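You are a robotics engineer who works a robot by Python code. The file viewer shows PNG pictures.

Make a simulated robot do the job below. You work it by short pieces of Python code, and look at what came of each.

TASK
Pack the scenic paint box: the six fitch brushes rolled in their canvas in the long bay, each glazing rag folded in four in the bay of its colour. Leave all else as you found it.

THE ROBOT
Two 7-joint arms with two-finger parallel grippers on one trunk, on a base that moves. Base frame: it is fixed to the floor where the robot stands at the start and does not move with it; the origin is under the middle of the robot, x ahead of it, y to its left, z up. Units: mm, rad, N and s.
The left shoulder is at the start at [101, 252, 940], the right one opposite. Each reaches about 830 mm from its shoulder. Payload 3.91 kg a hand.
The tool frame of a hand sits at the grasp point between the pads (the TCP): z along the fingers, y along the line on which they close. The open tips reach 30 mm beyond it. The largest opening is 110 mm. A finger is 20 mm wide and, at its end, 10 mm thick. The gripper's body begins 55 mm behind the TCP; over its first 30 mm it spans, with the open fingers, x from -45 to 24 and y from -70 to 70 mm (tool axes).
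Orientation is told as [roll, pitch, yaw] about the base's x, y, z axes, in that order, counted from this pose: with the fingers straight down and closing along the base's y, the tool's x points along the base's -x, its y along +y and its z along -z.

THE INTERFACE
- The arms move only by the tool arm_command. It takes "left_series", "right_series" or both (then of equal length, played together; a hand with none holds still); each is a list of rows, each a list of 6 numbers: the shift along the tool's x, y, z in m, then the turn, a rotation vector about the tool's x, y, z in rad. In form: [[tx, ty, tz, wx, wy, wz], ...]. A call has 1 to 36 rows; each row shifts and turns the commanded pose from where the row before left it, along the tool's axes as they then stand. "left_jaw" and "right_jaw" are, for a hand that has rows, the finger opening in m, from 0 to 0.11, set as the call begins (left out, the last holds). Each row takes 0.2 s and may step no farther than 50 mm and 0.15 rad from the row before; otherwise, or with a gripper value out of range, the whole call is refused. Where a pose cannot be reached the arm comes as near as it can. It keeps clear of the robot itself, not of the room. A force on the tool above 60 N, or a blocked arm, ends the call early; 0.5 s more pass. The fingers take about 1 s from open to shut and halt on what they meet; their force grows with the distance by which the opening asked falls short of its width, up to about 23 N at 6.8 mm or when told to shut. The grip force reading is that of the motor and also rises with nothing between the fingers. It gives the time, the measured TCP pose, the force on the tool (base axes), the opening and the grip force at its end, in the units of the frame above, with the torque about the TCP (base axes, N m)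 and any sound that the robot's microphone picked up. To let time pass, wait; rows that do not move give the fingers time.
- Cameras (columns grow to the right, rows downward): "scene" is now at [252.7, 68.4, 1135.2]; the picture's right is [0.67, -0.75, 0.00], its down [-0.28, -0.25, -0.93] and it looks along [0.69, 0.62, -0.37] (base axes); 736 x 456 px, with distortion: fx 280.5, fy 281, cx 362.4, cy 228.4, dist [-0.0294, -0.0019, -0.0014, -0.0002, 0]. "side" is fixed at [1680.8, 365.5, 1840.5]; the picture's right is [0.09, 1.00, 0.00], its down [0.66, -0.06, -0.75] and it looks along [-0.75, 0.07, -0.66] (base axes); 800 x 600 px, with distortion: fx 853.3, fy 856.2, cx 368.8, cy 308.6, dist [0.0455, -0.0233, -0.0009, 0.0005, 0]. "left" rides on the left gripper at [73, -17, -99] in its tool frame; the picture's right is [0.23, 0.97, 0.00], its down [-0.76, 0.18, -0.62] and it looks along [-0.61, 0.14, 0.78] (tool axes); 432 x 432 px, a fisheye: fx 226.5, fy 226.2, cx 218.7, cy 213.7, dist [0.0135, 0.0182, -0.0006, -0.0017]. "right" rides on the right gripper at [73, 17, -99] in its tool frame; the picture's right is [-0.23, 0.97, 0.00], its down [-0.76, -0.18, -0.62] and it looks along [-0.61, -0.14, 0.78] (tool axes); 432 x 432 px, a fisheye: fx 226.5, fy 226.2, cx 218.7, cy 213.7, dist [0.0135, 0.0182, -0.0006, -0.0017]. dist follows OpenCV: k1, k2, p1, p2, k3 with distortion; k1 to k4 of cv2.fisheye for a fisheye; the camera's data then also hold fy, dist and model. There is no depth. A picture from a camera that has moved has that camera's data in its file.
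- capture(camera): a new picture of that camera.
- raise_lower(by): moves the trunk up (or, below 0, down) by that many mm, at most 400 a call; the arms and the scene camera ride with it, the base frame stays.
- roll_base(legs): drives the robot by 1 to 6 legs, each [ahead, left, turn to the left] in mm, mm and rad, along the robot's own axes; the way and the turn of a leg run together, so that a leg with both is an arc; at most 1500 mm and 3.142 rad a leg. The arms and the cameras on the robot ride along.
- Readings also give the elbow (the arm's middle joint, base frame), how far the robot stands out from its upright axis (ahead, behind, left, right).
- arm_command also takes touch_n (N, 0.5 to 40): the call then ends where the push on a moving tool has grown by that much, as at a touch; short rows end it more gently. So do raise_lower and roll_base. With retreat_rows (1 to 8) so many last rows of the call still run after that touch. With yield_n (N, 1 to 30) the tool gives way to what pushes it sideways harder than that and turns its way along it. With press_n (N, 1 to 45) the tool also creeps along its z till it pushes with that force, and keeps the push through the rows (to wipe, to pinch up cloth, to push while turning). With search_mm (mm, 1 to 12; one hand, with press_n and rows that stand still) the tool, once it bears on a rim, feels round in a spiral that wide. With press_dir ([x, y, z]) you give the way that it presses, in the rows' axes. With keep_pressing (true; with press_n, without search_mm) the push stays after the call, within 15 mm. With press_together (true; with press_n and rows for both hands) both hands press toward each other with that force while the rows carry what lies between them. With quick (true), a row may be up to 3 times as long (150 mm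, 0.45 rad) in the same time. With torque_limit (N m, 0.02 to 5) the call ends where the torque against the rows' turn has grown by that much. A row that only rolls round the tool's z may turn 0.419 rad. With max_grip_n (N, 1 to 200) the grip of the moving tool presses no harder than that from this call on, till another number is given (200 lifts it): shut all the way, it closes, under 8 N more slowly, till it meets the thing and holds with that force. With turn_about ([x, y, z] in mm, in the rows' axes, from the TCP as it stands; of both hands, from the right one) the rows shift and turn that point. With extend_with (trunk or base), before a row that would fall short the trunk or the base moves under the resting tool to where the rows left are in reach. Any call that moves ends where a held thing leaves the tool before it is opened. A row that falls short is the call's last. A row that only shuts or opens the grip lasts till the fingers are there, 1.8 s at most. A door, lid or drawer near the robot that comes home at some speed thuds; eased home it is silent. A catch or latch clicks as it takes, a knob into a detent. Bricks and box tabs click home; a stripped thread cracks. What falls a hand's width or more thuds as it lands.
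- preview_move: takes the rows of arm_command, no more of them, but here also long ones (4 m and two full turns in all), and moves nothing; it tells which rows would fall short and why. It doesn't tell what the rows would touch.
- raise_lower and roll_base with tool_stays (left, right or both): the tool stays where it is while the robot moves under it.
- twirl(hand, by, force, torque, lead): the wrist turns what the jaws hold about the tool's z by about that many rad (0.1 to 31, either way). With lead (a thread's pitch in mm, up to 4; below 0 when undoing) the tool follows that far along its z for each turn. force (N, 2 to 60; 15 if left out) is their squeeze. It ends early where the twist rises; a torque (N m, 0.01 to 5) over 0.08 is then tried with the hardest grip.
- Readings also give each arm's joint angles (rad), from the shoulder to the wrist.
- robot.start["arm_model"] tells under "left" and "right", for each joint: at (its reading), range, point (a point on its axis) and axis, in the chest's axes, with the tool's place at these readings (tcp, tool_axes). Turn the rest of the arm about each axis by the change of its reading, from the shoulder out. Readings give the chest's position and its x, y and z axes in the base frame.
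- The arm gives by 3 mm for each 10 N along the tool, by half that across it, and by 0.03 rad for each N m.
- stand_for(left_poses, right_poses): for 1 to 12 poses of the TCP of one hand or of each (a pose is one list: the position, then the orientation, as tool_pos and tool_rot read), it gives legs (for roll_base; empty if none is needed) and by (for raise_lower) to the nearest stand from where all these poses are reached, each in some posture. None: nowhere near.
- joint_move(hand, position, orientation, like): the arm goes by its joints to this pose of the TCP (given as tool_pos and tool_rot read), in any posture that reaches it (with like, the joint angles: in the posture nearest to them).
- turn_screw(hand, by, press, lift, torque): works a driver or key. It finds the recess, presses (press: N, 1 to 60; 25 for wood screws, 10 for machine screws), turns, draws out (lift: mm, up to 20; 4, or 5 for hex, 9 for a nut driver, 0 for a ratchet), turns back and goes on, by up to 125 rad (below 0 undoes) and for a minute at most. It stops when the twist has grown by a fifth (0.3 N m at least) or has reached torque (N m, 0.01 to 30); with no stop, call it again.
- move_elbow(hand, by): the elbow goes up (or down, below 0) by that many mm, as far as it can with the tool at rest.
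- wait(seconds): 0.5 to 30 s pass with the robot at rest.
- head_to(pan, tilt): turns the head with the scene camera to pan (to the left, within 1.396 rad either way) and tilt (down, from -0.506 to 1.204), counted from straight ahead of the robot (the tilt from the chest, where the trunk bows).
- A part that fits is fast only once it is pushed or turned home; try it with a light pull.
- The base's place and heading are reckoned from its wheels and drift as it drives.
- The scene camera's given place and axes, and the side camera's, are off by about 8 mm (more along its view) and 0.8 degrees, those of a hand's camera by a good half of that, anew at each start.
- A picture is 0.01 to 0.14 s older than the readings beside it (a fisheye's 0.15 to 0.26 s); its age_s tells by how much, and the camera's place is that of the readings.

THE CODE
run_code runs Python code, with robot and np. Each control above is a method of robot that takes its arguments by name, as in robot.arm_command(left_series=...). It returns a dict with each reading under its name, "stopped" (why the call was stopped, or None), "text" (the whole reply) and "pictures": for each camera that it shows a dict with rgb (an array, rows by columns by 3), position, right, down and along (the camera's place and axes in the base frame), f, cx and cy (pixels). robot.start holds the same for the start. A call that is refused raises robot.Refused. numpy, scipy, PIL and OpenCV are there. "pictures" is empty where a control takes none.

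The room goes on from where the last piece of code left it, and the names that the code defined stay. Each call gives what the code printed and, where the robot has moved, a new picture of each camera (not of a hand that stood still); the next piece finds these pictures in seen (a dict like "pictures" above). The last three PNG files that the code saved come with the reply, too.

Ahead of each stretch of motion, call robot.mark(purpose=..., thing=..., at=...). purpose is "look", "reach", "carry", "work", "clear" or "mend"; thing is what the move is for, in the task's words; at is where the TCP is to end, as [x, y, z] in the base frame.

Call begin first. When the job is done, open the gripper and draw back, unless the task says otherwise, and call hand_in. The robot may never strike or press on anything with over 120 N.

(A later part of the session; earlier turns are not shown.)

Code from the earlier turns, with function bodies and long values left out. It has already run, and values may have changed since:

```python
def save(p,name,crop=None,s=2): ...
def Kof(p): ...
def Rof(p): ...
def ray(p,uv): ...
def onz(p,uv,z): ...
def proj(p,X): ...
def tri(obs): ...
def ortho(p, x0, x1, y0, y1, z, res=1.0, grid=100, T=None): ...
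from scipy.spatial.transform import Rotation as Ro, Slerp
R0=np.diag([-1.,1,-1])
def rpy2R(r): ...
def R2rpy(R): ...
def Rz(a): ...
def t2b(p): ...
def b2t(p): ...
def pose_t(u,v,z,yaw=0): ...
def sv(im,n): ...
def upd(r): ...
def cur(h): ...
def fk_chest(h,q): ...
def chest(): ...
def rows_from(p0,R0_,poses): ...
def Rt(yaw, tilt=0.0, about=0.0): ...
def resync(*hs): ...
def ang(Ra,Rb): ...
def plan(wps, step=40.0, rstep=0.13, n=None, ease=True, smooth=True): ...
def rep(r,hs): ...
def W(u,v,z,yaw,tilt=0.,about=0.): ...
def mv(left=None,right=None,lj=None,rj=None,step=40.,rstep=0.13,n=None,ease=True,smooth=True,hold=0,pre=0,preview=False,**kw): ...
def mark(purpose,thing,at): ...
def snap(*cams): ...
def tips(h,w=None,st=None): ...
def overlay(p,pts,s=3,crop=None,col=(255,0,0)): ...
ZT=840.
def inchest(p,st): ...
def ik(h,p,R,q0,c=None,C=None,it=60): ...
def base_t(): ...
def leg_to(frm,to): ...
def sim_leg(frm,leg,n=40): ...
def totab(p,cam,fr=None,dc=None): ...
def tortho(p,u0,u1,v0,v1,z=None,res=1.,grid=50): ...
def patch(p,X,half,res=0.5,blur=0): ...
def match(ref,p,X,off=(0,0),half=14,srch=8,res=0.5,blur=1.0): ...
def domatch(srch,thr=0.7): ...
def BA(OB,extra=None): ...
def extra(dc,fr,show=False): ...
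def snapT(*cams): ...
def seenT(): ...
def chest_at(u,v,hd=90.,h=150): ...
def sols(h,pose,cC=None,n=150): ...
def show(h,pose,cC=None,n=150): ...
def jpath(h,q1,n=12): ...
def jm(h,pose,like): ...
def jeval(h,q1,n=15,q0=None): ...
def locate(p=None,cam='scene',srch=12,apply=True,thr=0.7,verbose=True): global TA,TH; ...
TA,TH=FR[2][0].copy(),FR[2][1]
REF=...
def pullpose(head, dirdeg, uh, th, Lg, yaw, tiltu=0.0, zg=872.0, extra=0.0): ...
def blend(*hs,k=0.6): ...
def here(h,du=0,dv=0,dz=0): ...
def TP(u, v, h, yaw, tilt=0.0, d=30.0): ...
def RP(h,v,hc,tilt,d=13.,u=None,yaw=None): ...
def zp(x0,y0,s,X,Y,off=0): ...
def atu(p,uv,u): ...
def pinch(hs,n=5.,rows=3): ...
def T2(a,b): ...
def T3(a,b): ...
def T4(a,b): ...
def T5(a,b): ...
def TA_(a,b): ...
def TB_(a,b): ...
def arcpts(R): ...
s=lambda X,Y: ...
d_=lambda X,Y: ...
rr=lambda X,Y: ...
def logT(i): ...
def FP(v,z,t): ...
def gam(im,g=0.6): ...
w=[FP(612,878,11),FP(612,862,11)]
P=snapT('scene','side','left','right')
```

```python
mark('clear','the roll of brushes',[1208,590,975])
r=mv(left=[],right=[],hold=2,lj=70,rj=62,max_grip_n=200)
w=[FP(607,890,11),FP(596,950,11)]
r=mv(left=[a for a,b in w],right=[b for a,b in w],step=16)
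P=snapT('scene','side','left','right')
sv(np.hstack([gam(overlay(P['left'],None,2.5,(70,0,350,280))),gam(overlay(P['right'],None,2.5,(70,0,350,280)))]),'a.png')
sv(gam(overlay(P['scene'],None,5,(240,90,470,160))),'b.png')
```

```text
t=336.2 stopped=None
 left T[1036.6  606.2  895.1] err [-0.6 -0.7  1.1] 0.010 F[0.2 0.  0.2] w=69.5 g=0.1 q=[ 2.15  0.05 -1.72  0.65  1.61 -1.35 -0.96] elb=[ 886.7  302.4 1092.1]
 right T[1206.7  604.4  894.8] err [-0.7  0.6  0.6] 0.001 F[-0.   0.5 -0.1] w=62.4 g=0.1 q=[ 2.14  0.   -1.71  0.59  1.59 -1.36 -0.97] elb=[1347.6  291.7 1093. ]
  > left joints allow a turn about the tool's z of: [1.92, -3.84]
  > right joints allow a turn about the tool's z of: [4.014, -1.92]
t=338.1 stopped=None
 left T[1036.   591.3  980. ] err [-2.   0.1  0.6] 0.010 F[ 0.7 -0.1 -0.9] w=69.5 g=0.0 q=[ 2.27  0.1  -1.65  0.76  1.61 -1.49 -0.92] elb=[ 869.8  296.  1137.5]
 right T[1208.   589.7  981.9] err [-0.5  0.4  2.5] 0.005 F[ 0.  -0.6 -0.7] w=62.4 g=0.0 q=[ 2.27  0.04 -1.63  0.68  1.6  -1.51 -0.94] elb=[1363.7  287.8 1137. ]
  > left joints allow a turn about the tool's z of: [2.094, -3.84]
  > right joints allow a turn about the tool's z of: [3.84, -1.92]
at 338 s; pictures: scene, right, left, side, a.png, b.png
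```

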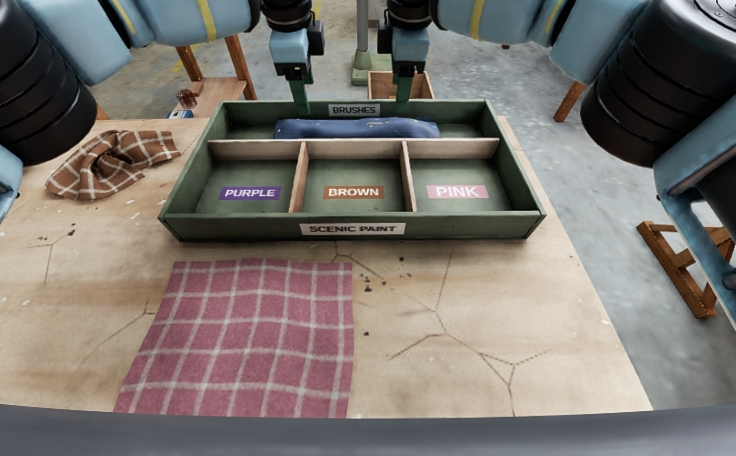

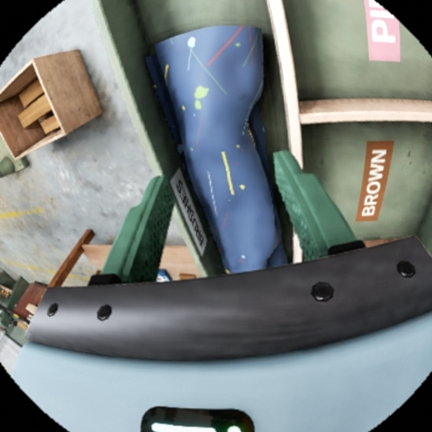

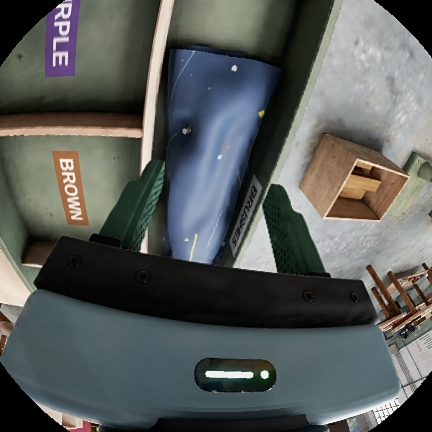

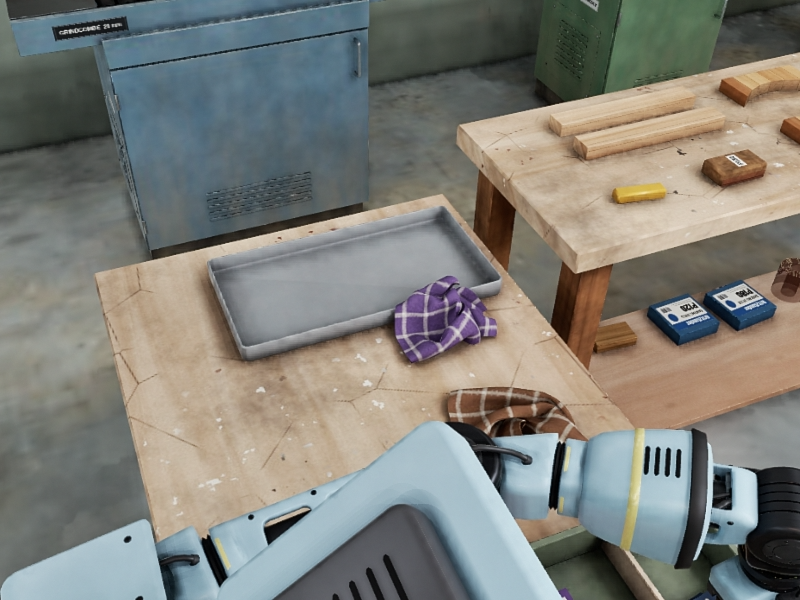

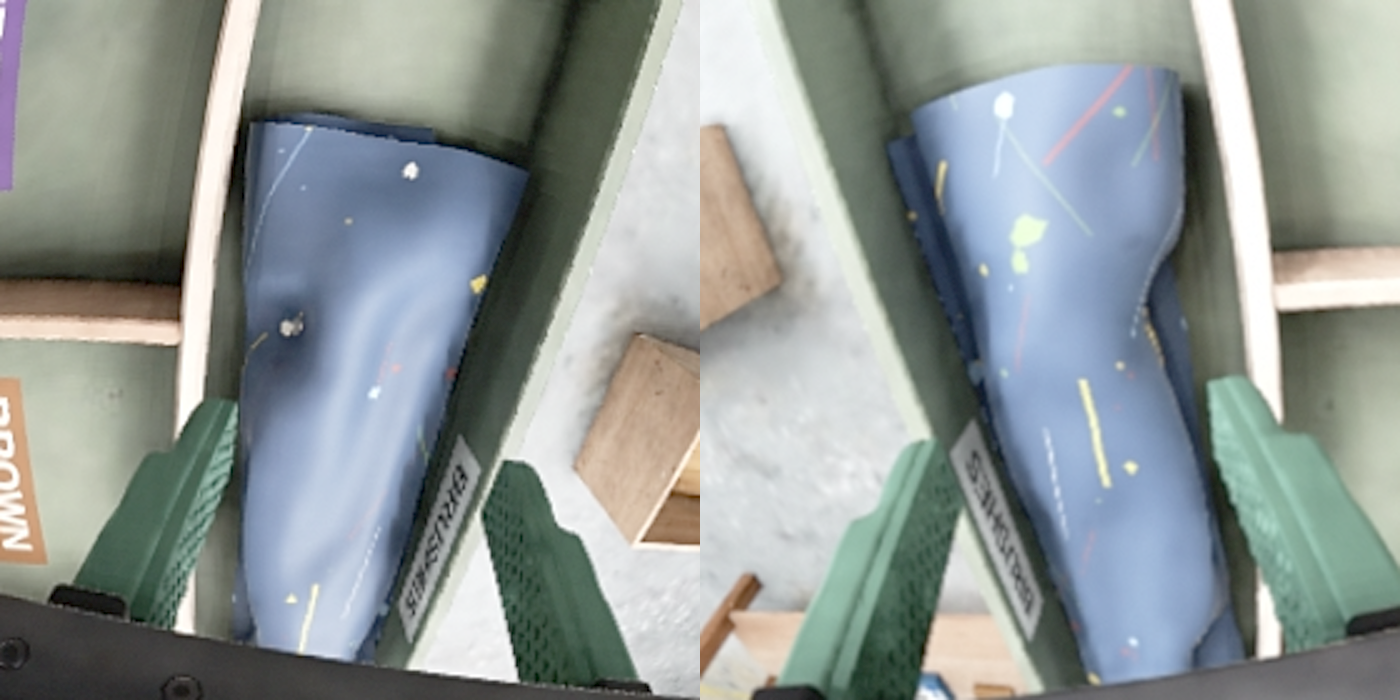

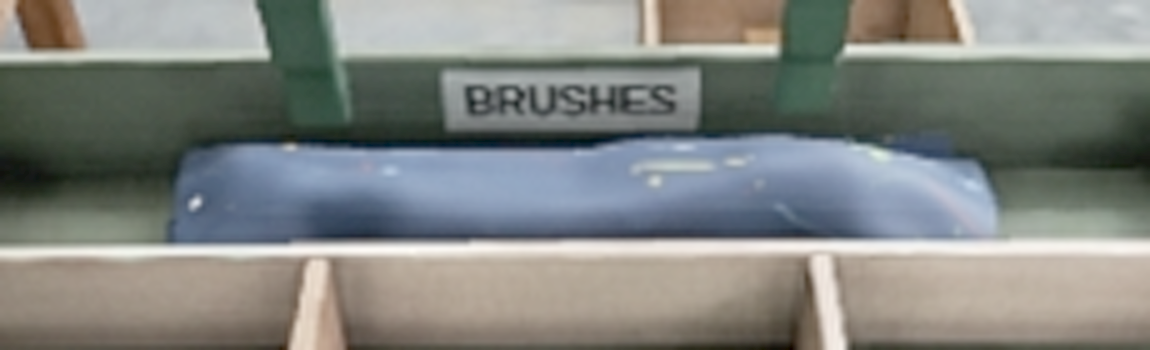

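```python
sv(gam(overlay(P['left'],None,9,(150,80,280,190))),'a.png')
sv(np.hstack([gam(tortho(P['left'],920,1130,535,675,868,0.3,20)),gam(tortho(P['right'],1120,1330,535,675,868,0.3,20))]),'b.png')
```

```text
at 338 s; pictures: a.png, b.png
```

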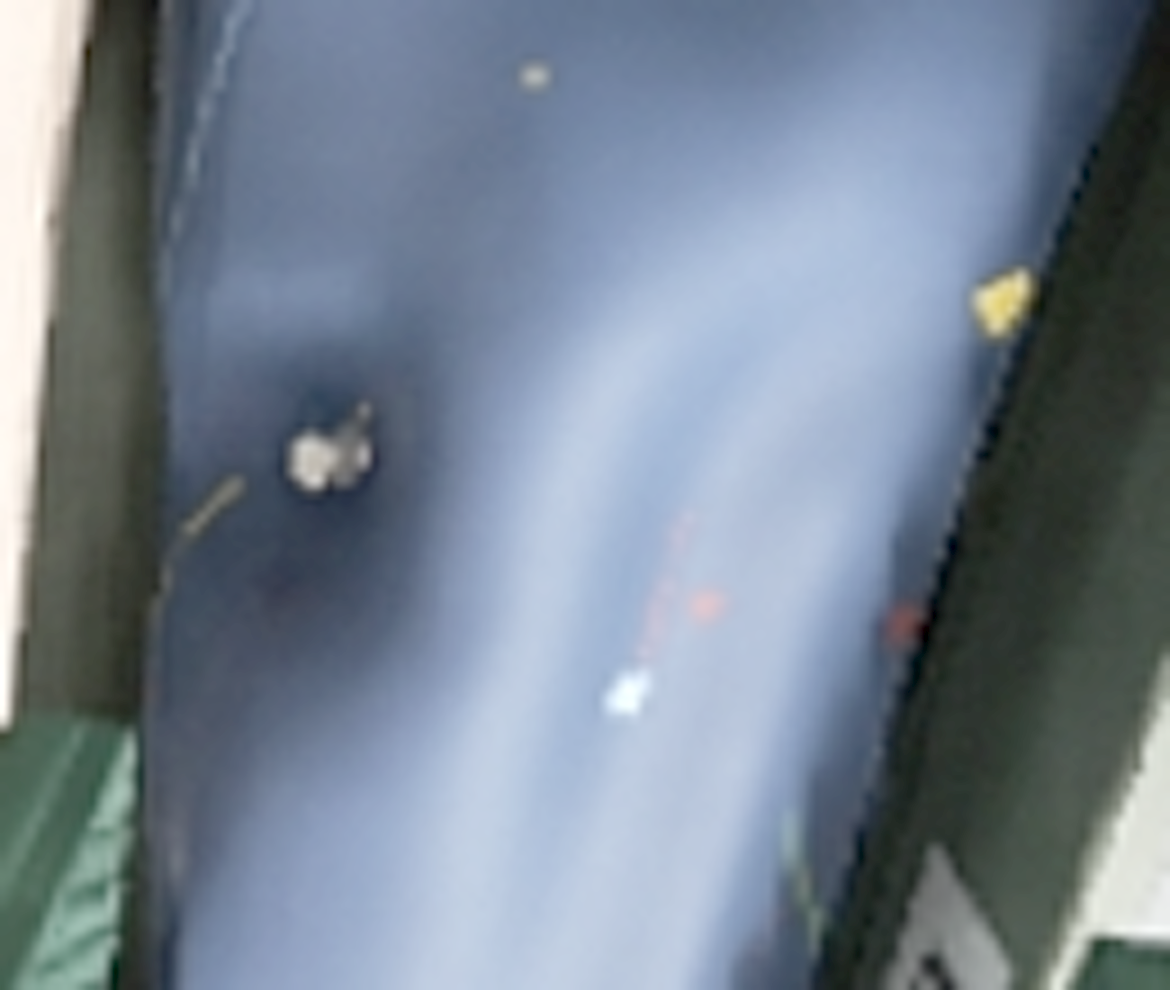

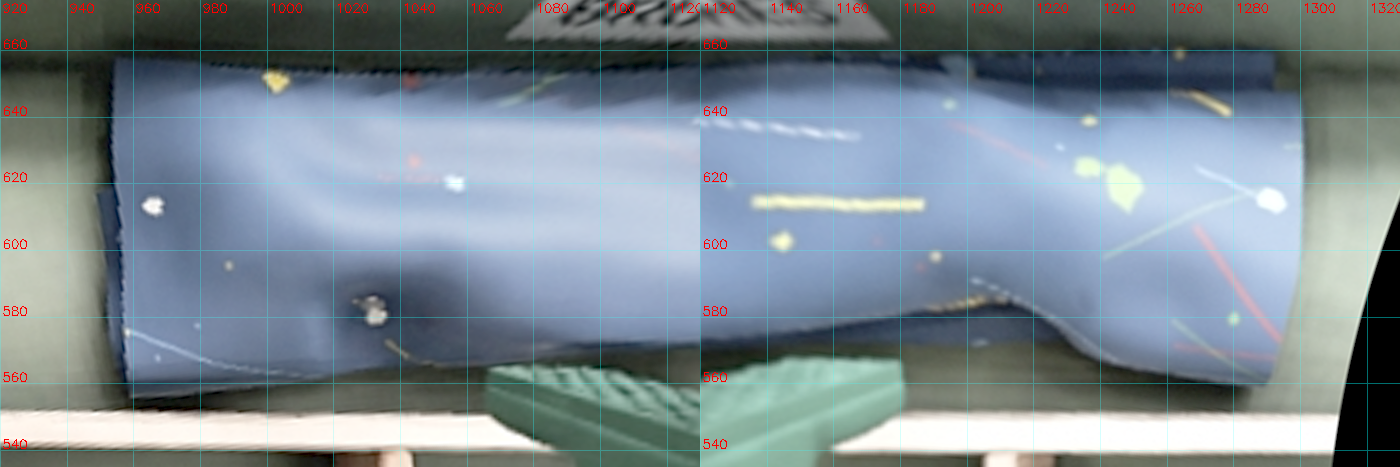

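```python
sv(tortho(P['scene'],780,1200,0,370,842,0.4,20),'a.png')
```

```text
at 338 s; pictures: a.png
```

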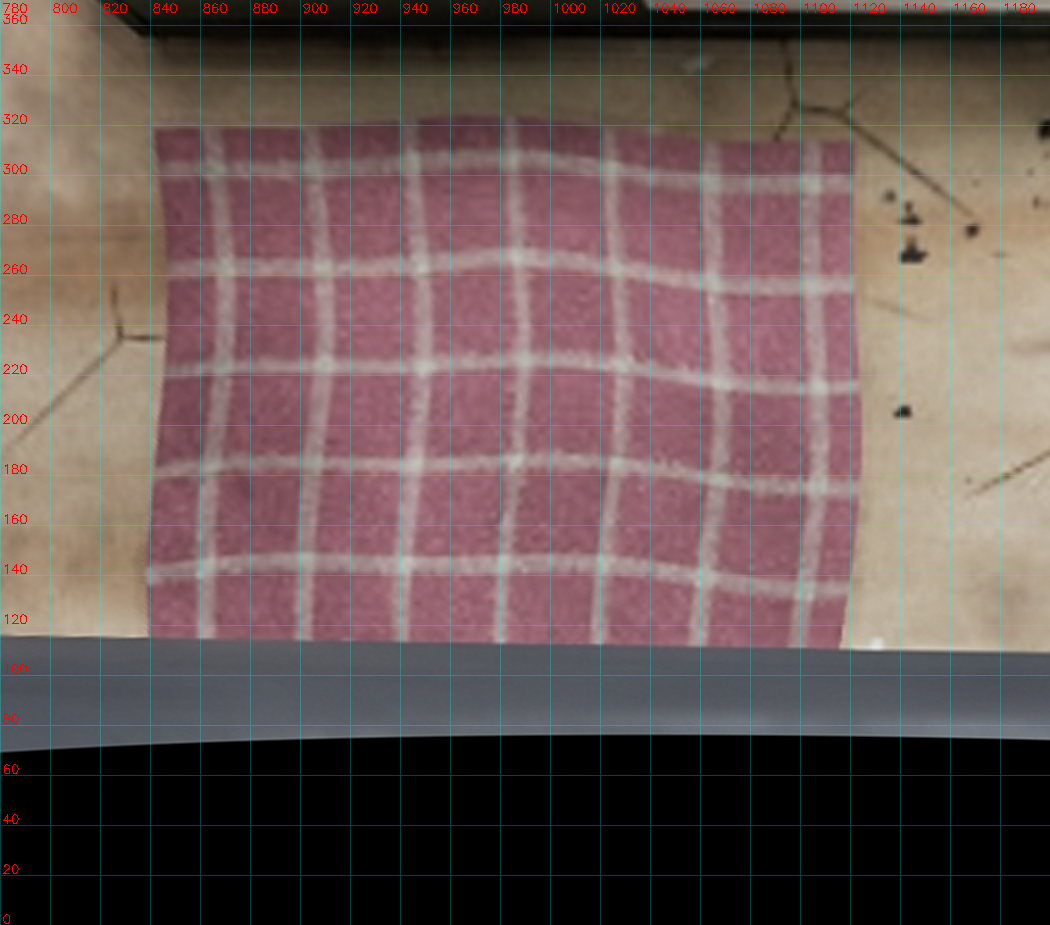

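```python
S=P['scene']
sv(tortho(S,1100,1500,90,370,840,0.4,20),'a.png')
for X in[(1098,327),(1145,270),(1141,205),(1169,278),(828,235),(1200,318)]:
    REF.append((S,np.array([X[0],X[1],840.]),False))
mark('reach','pink rag',[1063,177,900])
leg=leg_to(base_t(),[1185,-188,np.pi/2]);print(leg)
r=upd(robot.roll_base(legs=[leg]));resync();rep(r,['left','right'])
locate()
P=snapT('scene','side','left','right')
sv(tortho(P['scene'],780,1200,0,370,842,0.4,20),'b.png')
```

```text
[-78.30079120729897, -65.10999487450744, 0.01754950495878438]
t=339.7 stopped=None
 left T[1088.5  510.9  980.8] err [0. 0. 0.] 0.000 F[ 0.2  0.  -0.2] w=69.5 g=0.0 q=[ 2.27  0.1  -1.65  0.75  1.61 -1.5  -0.92] elb=[ 925.3  214.5 1139.1]
 right T[1260.   513.2  981.4] err [0. 0. 0.] 0.000 F[-0.5  0.3  0.2] w=62.4 g=0.0 q=[ 2.27  0.04 -1.63  0.68  1.6  -1.51 -0.94] elb=[1419.2  213.1 1139.1]
locate scene n 14 of 14 shift [-0.4 -0.3] at [1031.8  284. ] turn -0.09 rms 0.42
 base [1185.5 -191.5   90.4]
at 340 s; pictures: scene, right, left, side, a.png, b.png
```

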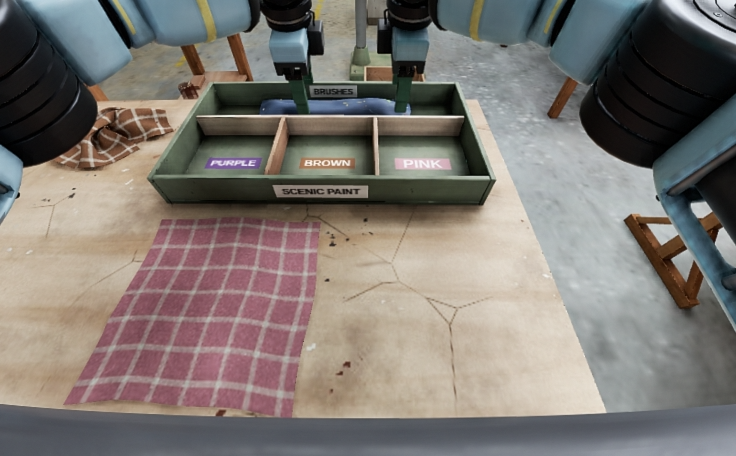

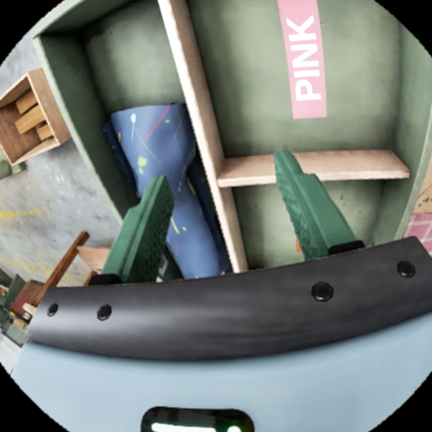

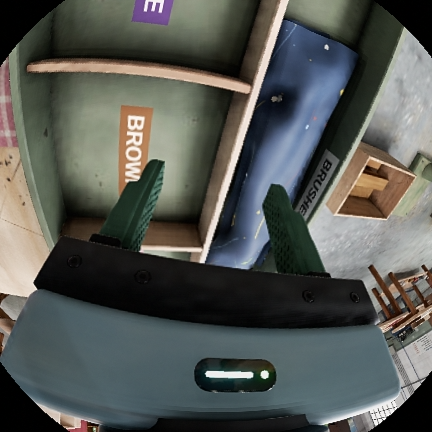

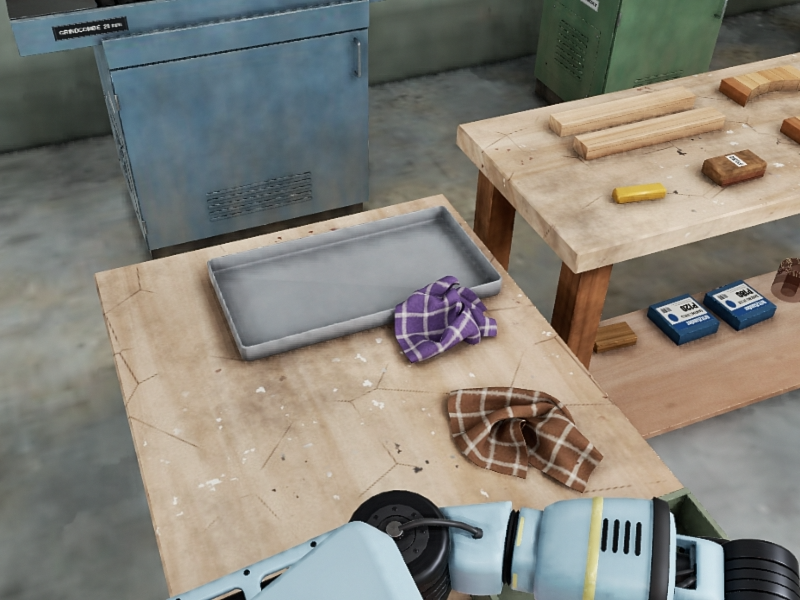

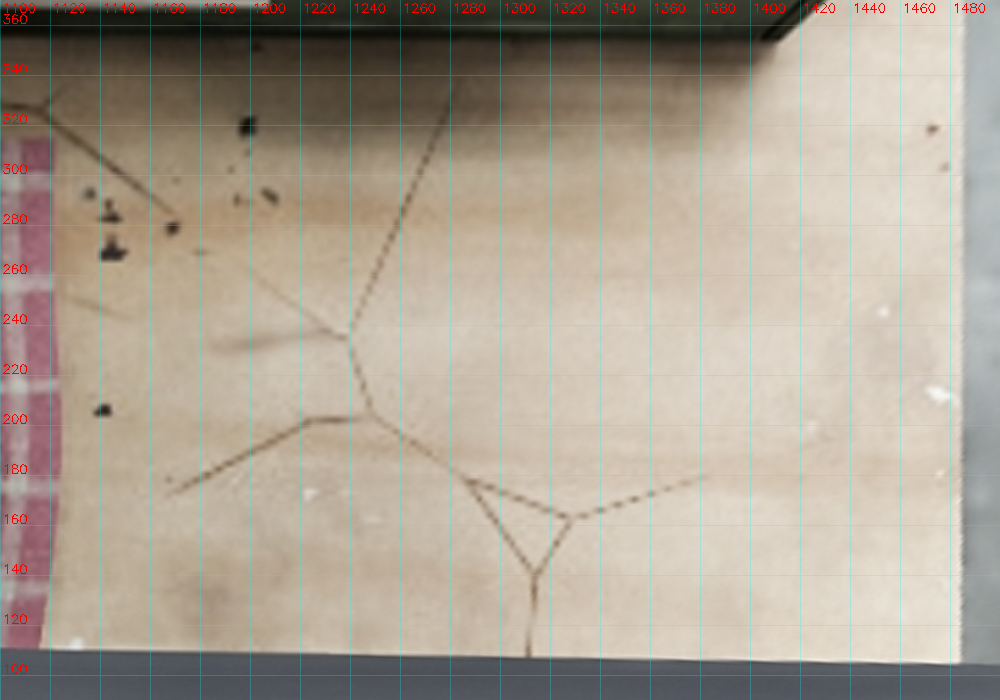

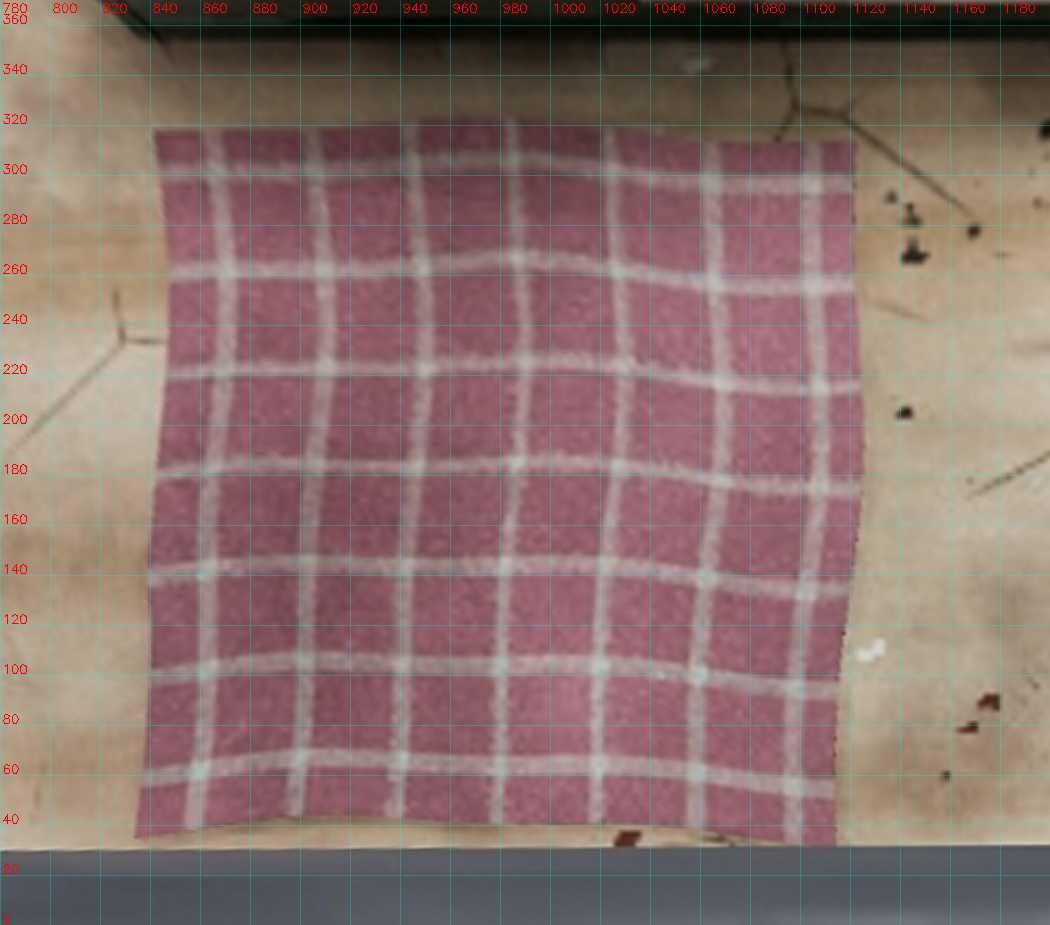

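```python
for X in[(1240,234),(1248,203),(1288,178),(1328,163),(1314,140)]: REF.append((S,np.array([X[0],X[1],840.]),False))
def HP(h,u,v,hh,phi,tilt=0.,splay=0.):
    sg=-1 if h=='left' else 1
    R=Rz(TH+np.radians(phi))@Ro.from_euler('x',np.radians(tilt)).as_matrix()@Ro.from_euler('y',np.radians(sg*splay)).as_matrix()@Rz(np.pi/2+sg*np.pi/2)@R0
    return (t2b([u,v,ZT+hh])-R[:,2]*30,R)
def BAR(u,v,hh,phi,s,tilt=0.,splay=0.):
    c,sn=np.cos(np.radians(phi)),np.sin(np.radians(phi))
    return HP('left',u-s*c,v-s*sn,hh,phi,tilt,splay),HP('right',u+s*c,v+s*sn,hh,phi,tilt,splay)
def mvb(w,**k): return mv(left=[a for a,b in w],right=[b for a,b in w],**k)
print(np.abs(HP('left',900,100,10,0,15)[1]-TP(900,100,10,-90,15)[1]).max())
w=[BAR(1080,330,115,-1,90,5),BAR(990,195,70,-2.4,95),BAR(983,177,22,-2.4,95)]
mvb(w,preview=True)
mark('reach','pink rag',[1078,173,872])
r=mvb(w,lj=50,rj=50)
P=snapT('scene','side','left','right')
sv(np.hstack([tortho(P['left'],810,990,20,340,842,0.4,20),tortho(P['right'],980,1160,20,340,842,0.4,20)]),'a.png')
```

```text
2.220446049250313e-16
12 rows: every row is in reach
t=343.1 stopped=None
 left T[887.3 182.4 892.2] err [-0.7  1.4  0.2] 0.003 F[-0.5  0.1  0.3] w=49.7 g=0.1 q=[ 2.21  1.24 -1.7   2.35  1.57 -1.52 -0.5 ] elb=[ 628.2   15.3 1098.5]
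 right T[1077.   174.1  892.6] err [-0.9  1.1  0.6] 0.005 F[ 0.1 -0.1  0.5] w=50.5 g=0.1 q=[ 2.2  -0.07 -1.67  1.73  1.64 -1.46  0.28] elb=[1378.4  213.  1112.7]
  > left joints allow a turn about the tool's z of: [2.443, -3.491]
  > right joints allow a turn about the tool's z of: [2.793, -3.142]
at 343 s; pictures: scene, right, left, side, a.png
```

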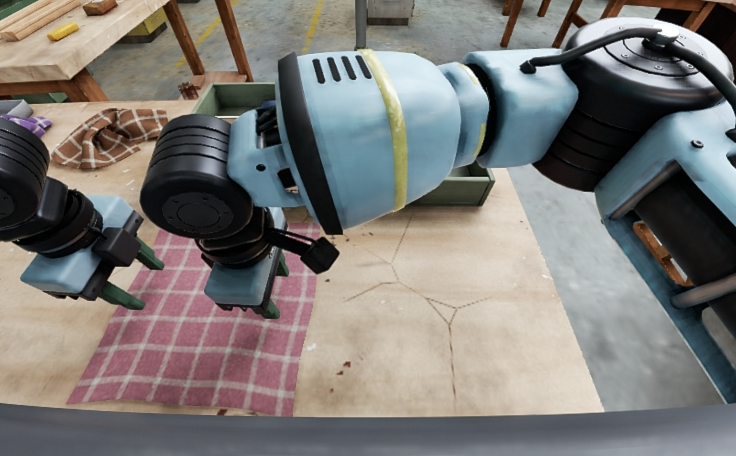

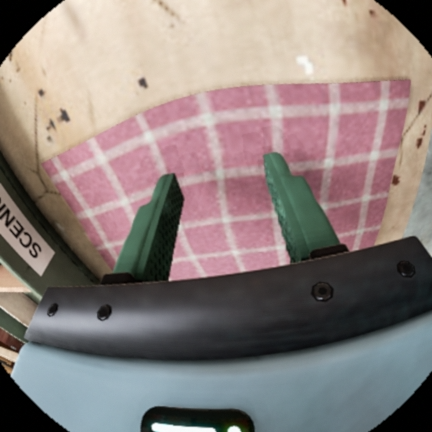

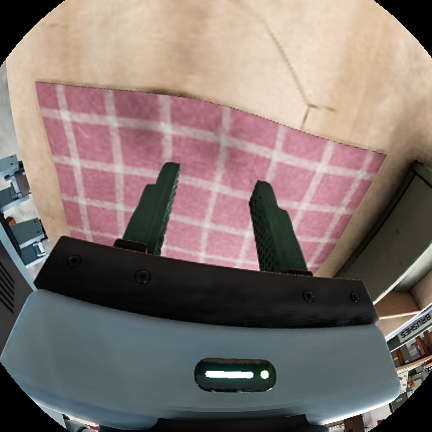

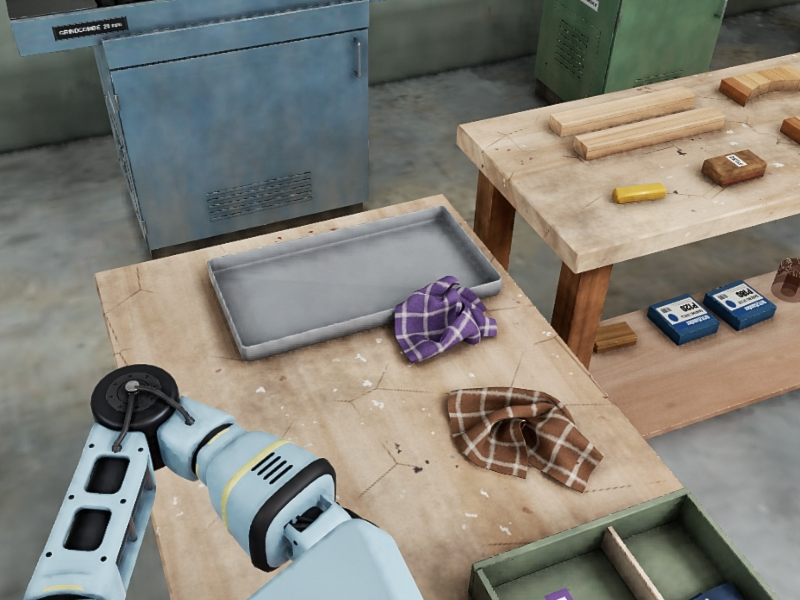

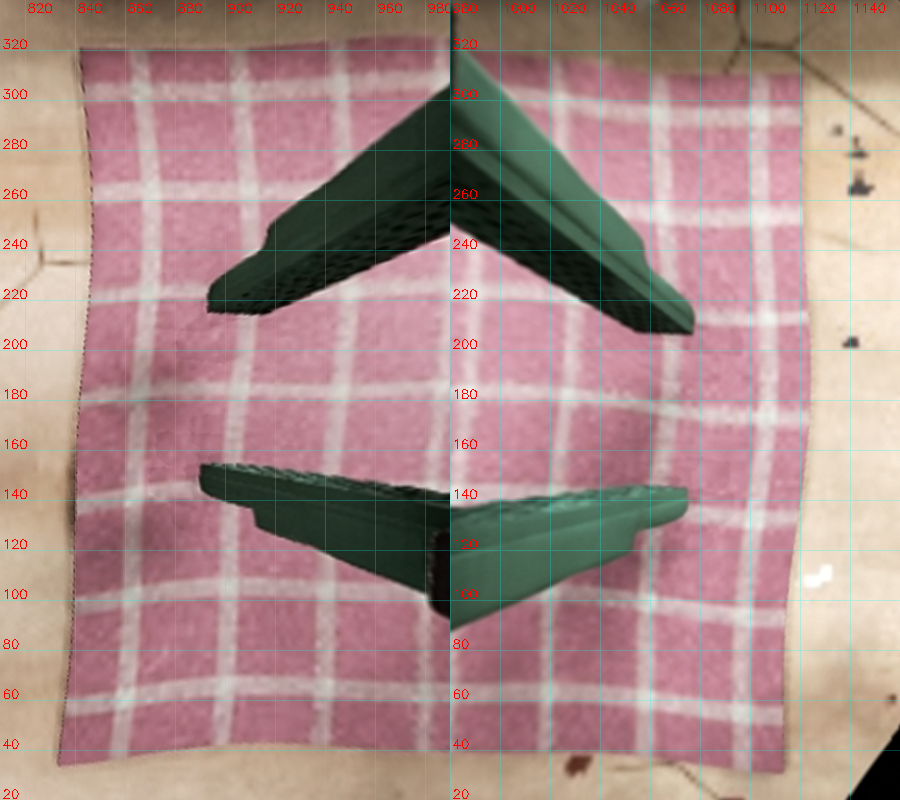

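```python
blend('left','right',k=0.7)
r=mvb([BAR(983,176.2,3,-2.4,95)],step=9)
mark('work','pink rag, first fold',[1078,172,871])
r=pinch(['left','right'],5)
P=snapT('scene','side','left','right')
```

```text
t=344.4 stopped=None
 left T[887.4 179.9 872.4] err [-0.7 -0.2 -0.6] 0.007 F[0.1 1.3 0.7] w=49.7 g=0.0 q=[ 2.23  1.24 -1.78  2.36  1.53 -1.48 -0.51] elb=[ 625.3   19.  1090.5]
 right T[1077.8  170.8  872. ] err [-0.1 -1.4 -1. ] 0.003 F[0.5 0.3 2.3] w=50.5 g=0.2 q=[ 2.2  -0.07 -1.71  1.74  1.63 -1.41  0.28] elb=[1381.4  215.3 1107.6]
  > left joints allow a turn about the tool's z of: [2.443, -3.491]
  > right joints allow a turn about the tool's z of: [2.618, -3.142]
t=345.1 stopped=None
 left T[887.4 180.1 870.2] err [-0.7 -0.1 -2.8] 0.006 F[-0.5 -0.2  5.2] w=49.7 g=0.0 q=[ 2.22  1.24 -1.78  2.36  1.52 -1.47 -0.51] elb=[ 625.6   19.8 1088.3]
 right T[1077.8  170.7  871.9] err [-0.1 -1.5 -1.1] 0.001 F[0.6 0.6 5.4] w=50.5 g=0.1 q=[ 2.2  -0.07 -1.71  1.74  1.63 -1.41  0.28] elb=[1381.4  215.3 1107.6]
  > left joints allow a turn about the tool's z of: [2.443, -3.491]
  > right joints allow a turn about the tool's z of: [2.618, -3.142]
  resync left
  resync right
t=350.7 stopped=None
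 left T[887.7 180.1 870.2] err [0.3 0.  0. ] 0.004 F[-0.5 -0.2  5.1] w=2.5 g=5.8 q=[ 2.22  1.24 -1.77  2.36  1.53 -1.48 -0.51] elb=[ 626.2   16.8 1090.7]
 right T[1076.9  170.9  870.9] err [-0.9  0.2 -1. ] 0.005 F[-0.   0.9  4.4] w=2.5 g=5.9 q=[ 2.19 -0.07 -1.71  1.74  1.63 -1.41  0.28] elb=[1381.4  215.3 1107.6]
  > left joints allow a turn about the tool's z of: [2.443, -3.491]
  > right joints allow a turn about the tool's z of: [2.618, -3.142]
  resync left
  resync right
at 351 s; pictures: scene, right, left, side
```

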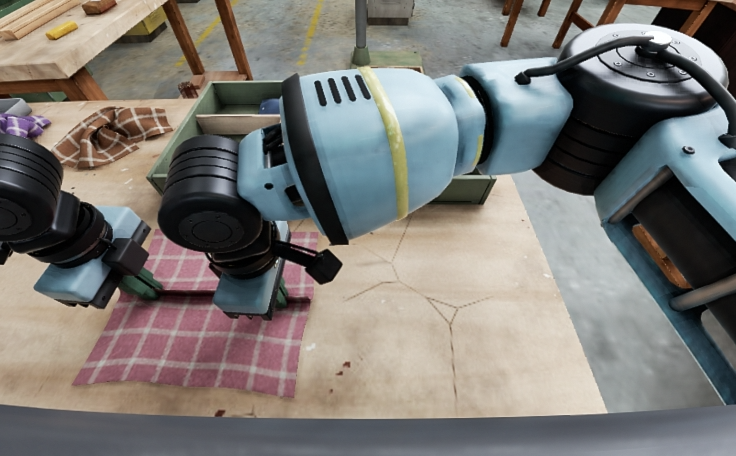

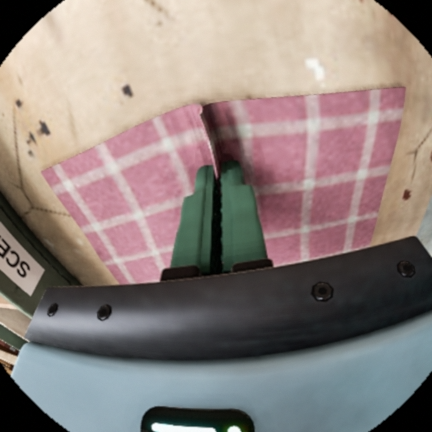

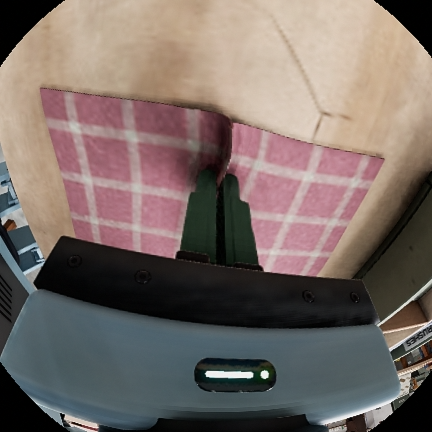

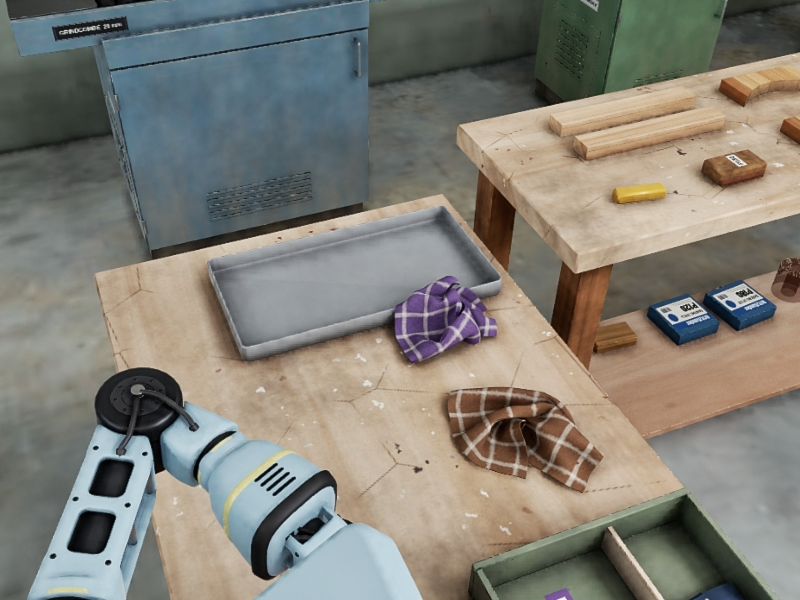

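```python
def barnow():
    o=[]
    for h in('left','right'):
        p,R=cur(h);o.append(b2t(p+R[:,2]*30))
    d=o[1]-o[0];c=(o[0]+o[1])/2
    return c[0],c[1],c[2]-ZT,np.degrees(np.arctan2(d[1],d[0])),np.linalg.norm(d[:2])/2
print(barnow())
s=94
w=[BAR(983,176,60,-2.6,s),BAR(1000,186,132,-2.4,s),BAR(1120,280,142,-1,s),BAR(1185,322,134,0,s)]
mvb(w,step=30,preview=True)
mark('work','pink rag, first fold',[1279,322,1004])
r=mvb(w,step=30)
P=snapT('scene','side','left','right')
sv(overlay(P['scene'],None,3,(200,90,520,300)),'a.png')
```

```text
(np.float64(982.2412657473017), np.float64(175.43455949315518), np.float64(0.550322499294225), np.float64(-2.7317834541136987), np.float64(94.64646480710205))
14 rows: every row is in reach
t=354.0 stopped=None
 left T[1090.1  321.2 1002.8] err [-0.9 -0.8 -1.2] 0.008 F[ 1.  -0.6  0.8] w=2.3 g=5.4 q=[ 2.39  0.44 -1.62  1.65  1.83 -1.62 -0.36] elb=[ 813.   184.4 1169.6]
 right T[1278.5  321.5 1002.9] err [-0.5 -0.5 -1.1] 0.008 F[-0.6 -0.1  0.5] w=2.5 g=5.3 q=[ 2.32  0.46 -1.52  1.66  1.77 -1.7  -0.34] elb=[1554.   191.3 1151.2]
  > left joints allow a turn about the tool's z of: [2.618, -3.665]
  > right joints allow a turn about the tool's z of: [3.665, -2.618]
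at 354 s; pictures: scene, right, left, side, a.png
```

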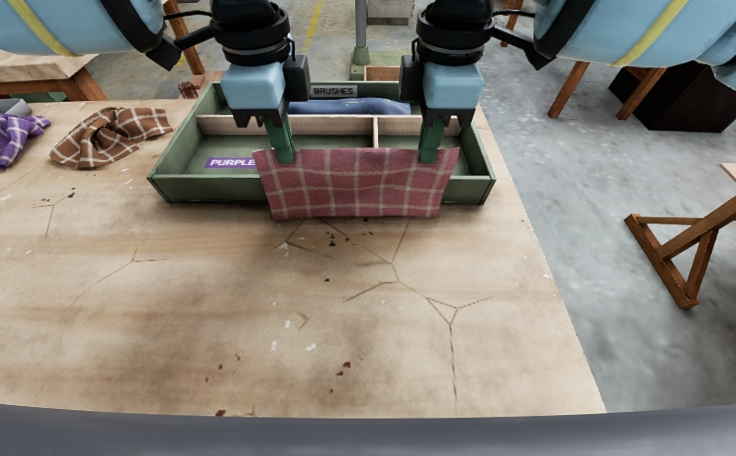

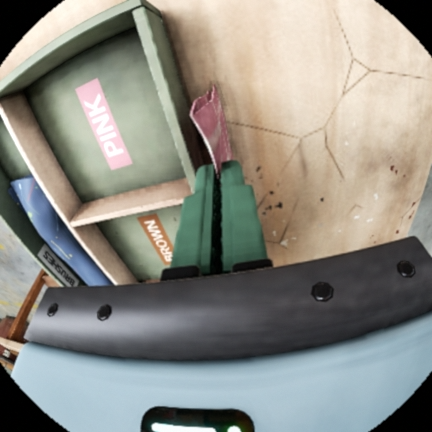

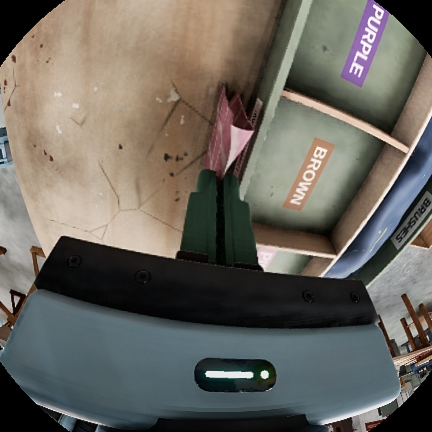

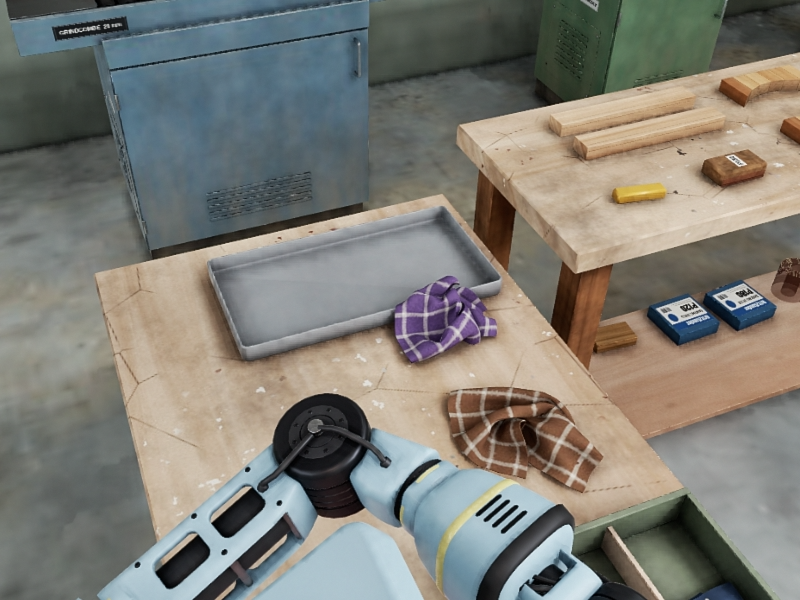

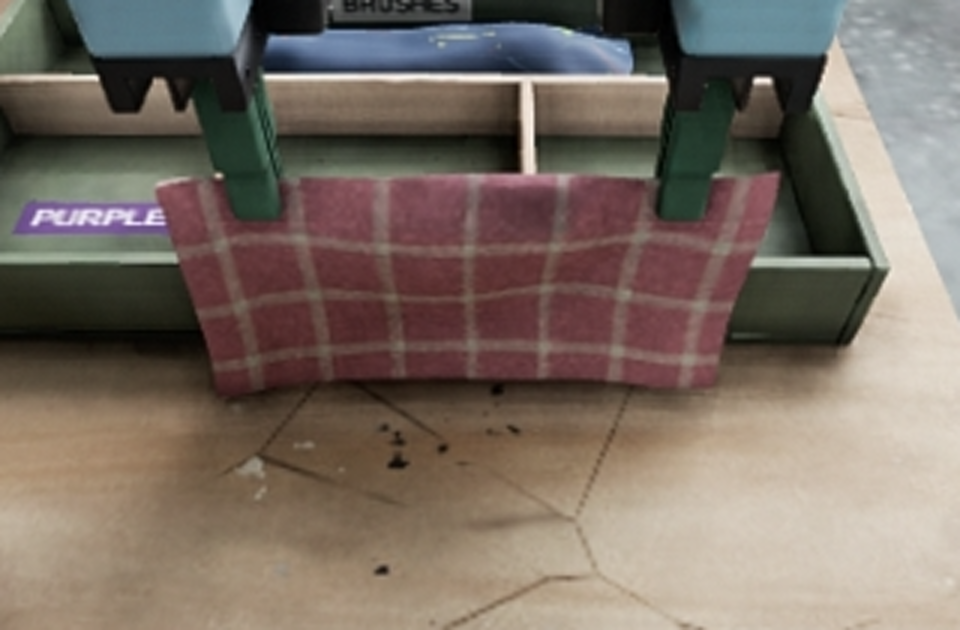

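```python
w=[BAR(1185,314,114,0,s,2),BAR(1185,290,96,0,s,6),BAR(1185,252,66,0,s,13),BAR(1185,217,32,0,s,21),BAR(1185,192,7,0,s,26)]
w2=[BAR(1185,178,14,0,s,25),BAR(1185,168,36,0,s,20),BAR(1185,175,60,0,s,12)]
mvb(w+w2,step=18,preview=True)
mark('work','pink rag, first fold',[1279,179,874])
r=mvb(w,step=18)
P0=snapT('scene','left','right')
mark('clear','pink rag',[1279,169,930])
r=mvb(w2,step=14,lj=16,rj=16,pre=2)
P=snapT('scene','side','left','right')
sv(np.hstack([tortho(P['left'],1020,1200,130,350,843,0.35,20),tortho(P['right'],1170,1350,130,350,843,0.35,20)]),'a.png')
```

```text
16 rows: every row is in reach
t=358.3 stopped=None
 left T[1089.7  179.5  872.3] err [-1.3  0.6 -1.7] 0.002 F[-0.2 -0.   0.1] w=2.3 g=5.2 q=[ 2.28  0.46 -1.88  2.47  1.07 -1.51  0.5 ] elb=[ 809.1  191.5 1128.4]
 right T[1277.6  179.7  873.3] err [-1.4  0.9 -0.7] 0.007 F[-1.3  0.2 -0.4] w=2.6 g=5.5 q=[ 2.17  0.5  -1.78  2.48  1.06 -1.6   0.45] elb=[1565.6  194.2 1097. ]
  > left joints allow a turn about the tool's z of: [3.84, -2.793]
  > right joints allow a turn about the tool's z of: [2.793, -3.84]
t=360.5 stopped=None
 left T[1089.9  168.6  928.1] err [-1.1 -0.1 -1.2] 0.005 F[-0.2  0.4 -0.8] w=16.6 g=0.1 q=[ 2.35  0.53 -1.69  2.38  1.51 -1.48  0.28] elb=[ 787.1  176.2 1155.7]
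 right T[1279.5  168.8  928.9] err [ 0.5  0.  -0.4] 0.006 F[-0.1 -0.2  0.3] w=15.4 g=0.1 q=[ 2.25  0.55 -1.59  2.39  1.5  -1.58  0.28] elb=[1579.7  183.4 1129.7]
  > left joints allow a turn about the tool's z of: [3.142, -2.618]
  > right joints allow a turn about the tool's z of: [2.793, -3.142]
at 361 s; pictures: scene, right, left, side, a.png
```

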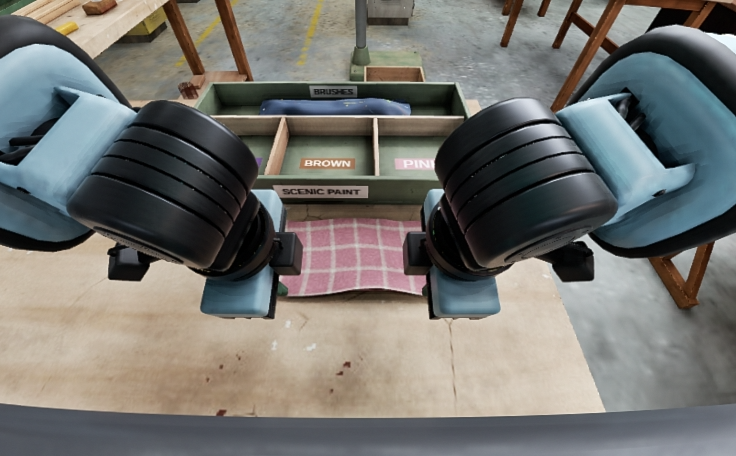

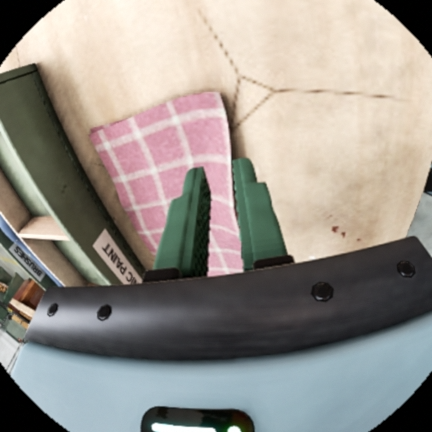

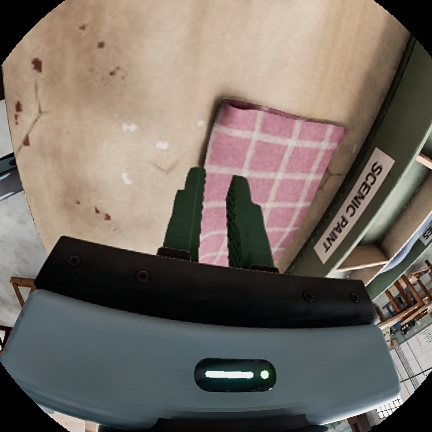

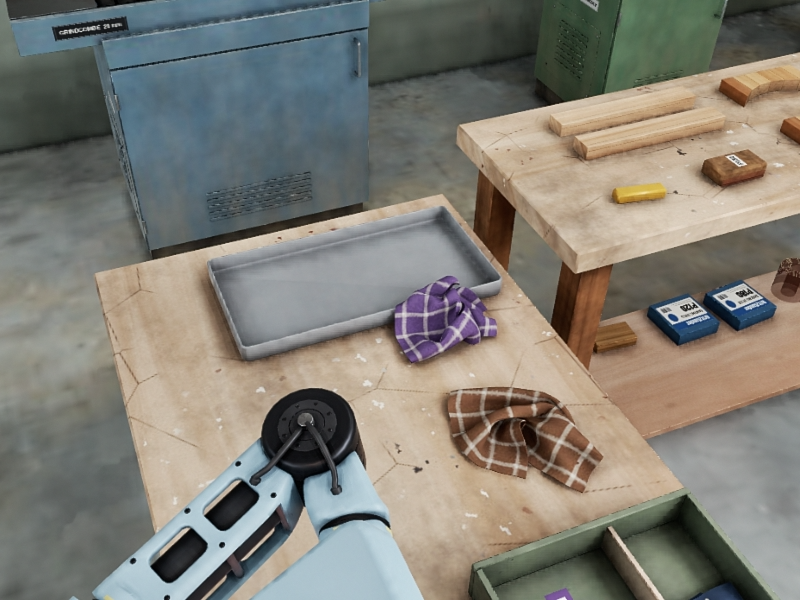

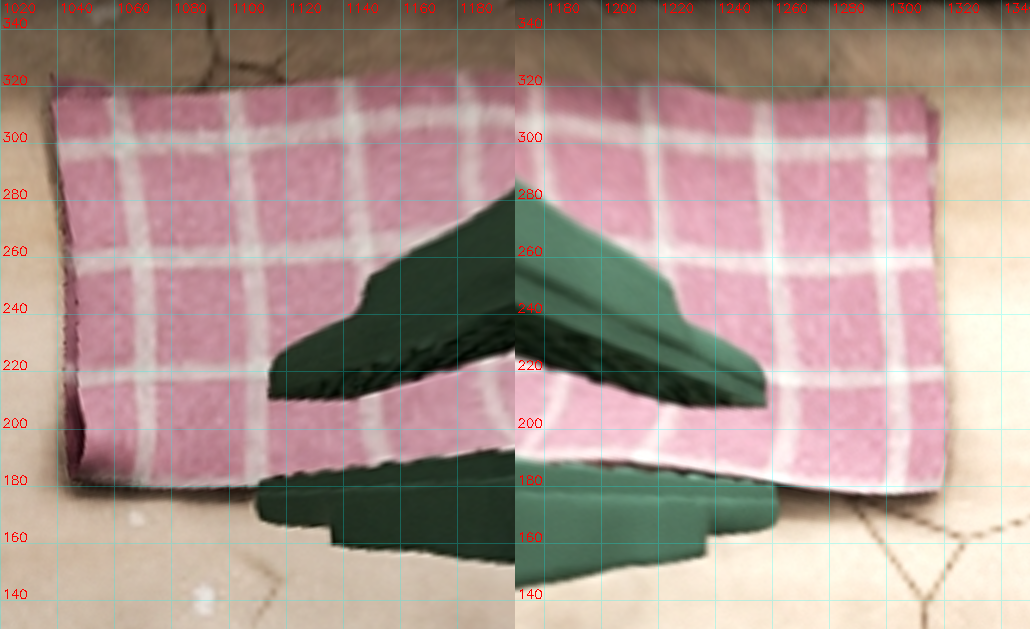

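```python
for sgn,ph in((-1,-88),(1,92)):
  for sp in(8,13):
    w=[BAR(1183,215,65,ph*0.4,80,5,sp*0.5),BAR(1180,245,55,ph*0.8,55,0,sp),BAR(1180,249,25,ph,44,0,sp),BAR(1180,249,2,ph,44,0,sp)]
    print(ph,sp,end=' ');mvb(w,preview=True)
```

```text
-88 8 14 rows: every row is in reach
-88 13 14 rows: every row is in reach
92 8 15 rows: every row is in reach
92 13 15 rows: every row is in reach
at 361 s; pictures: scene, side
```

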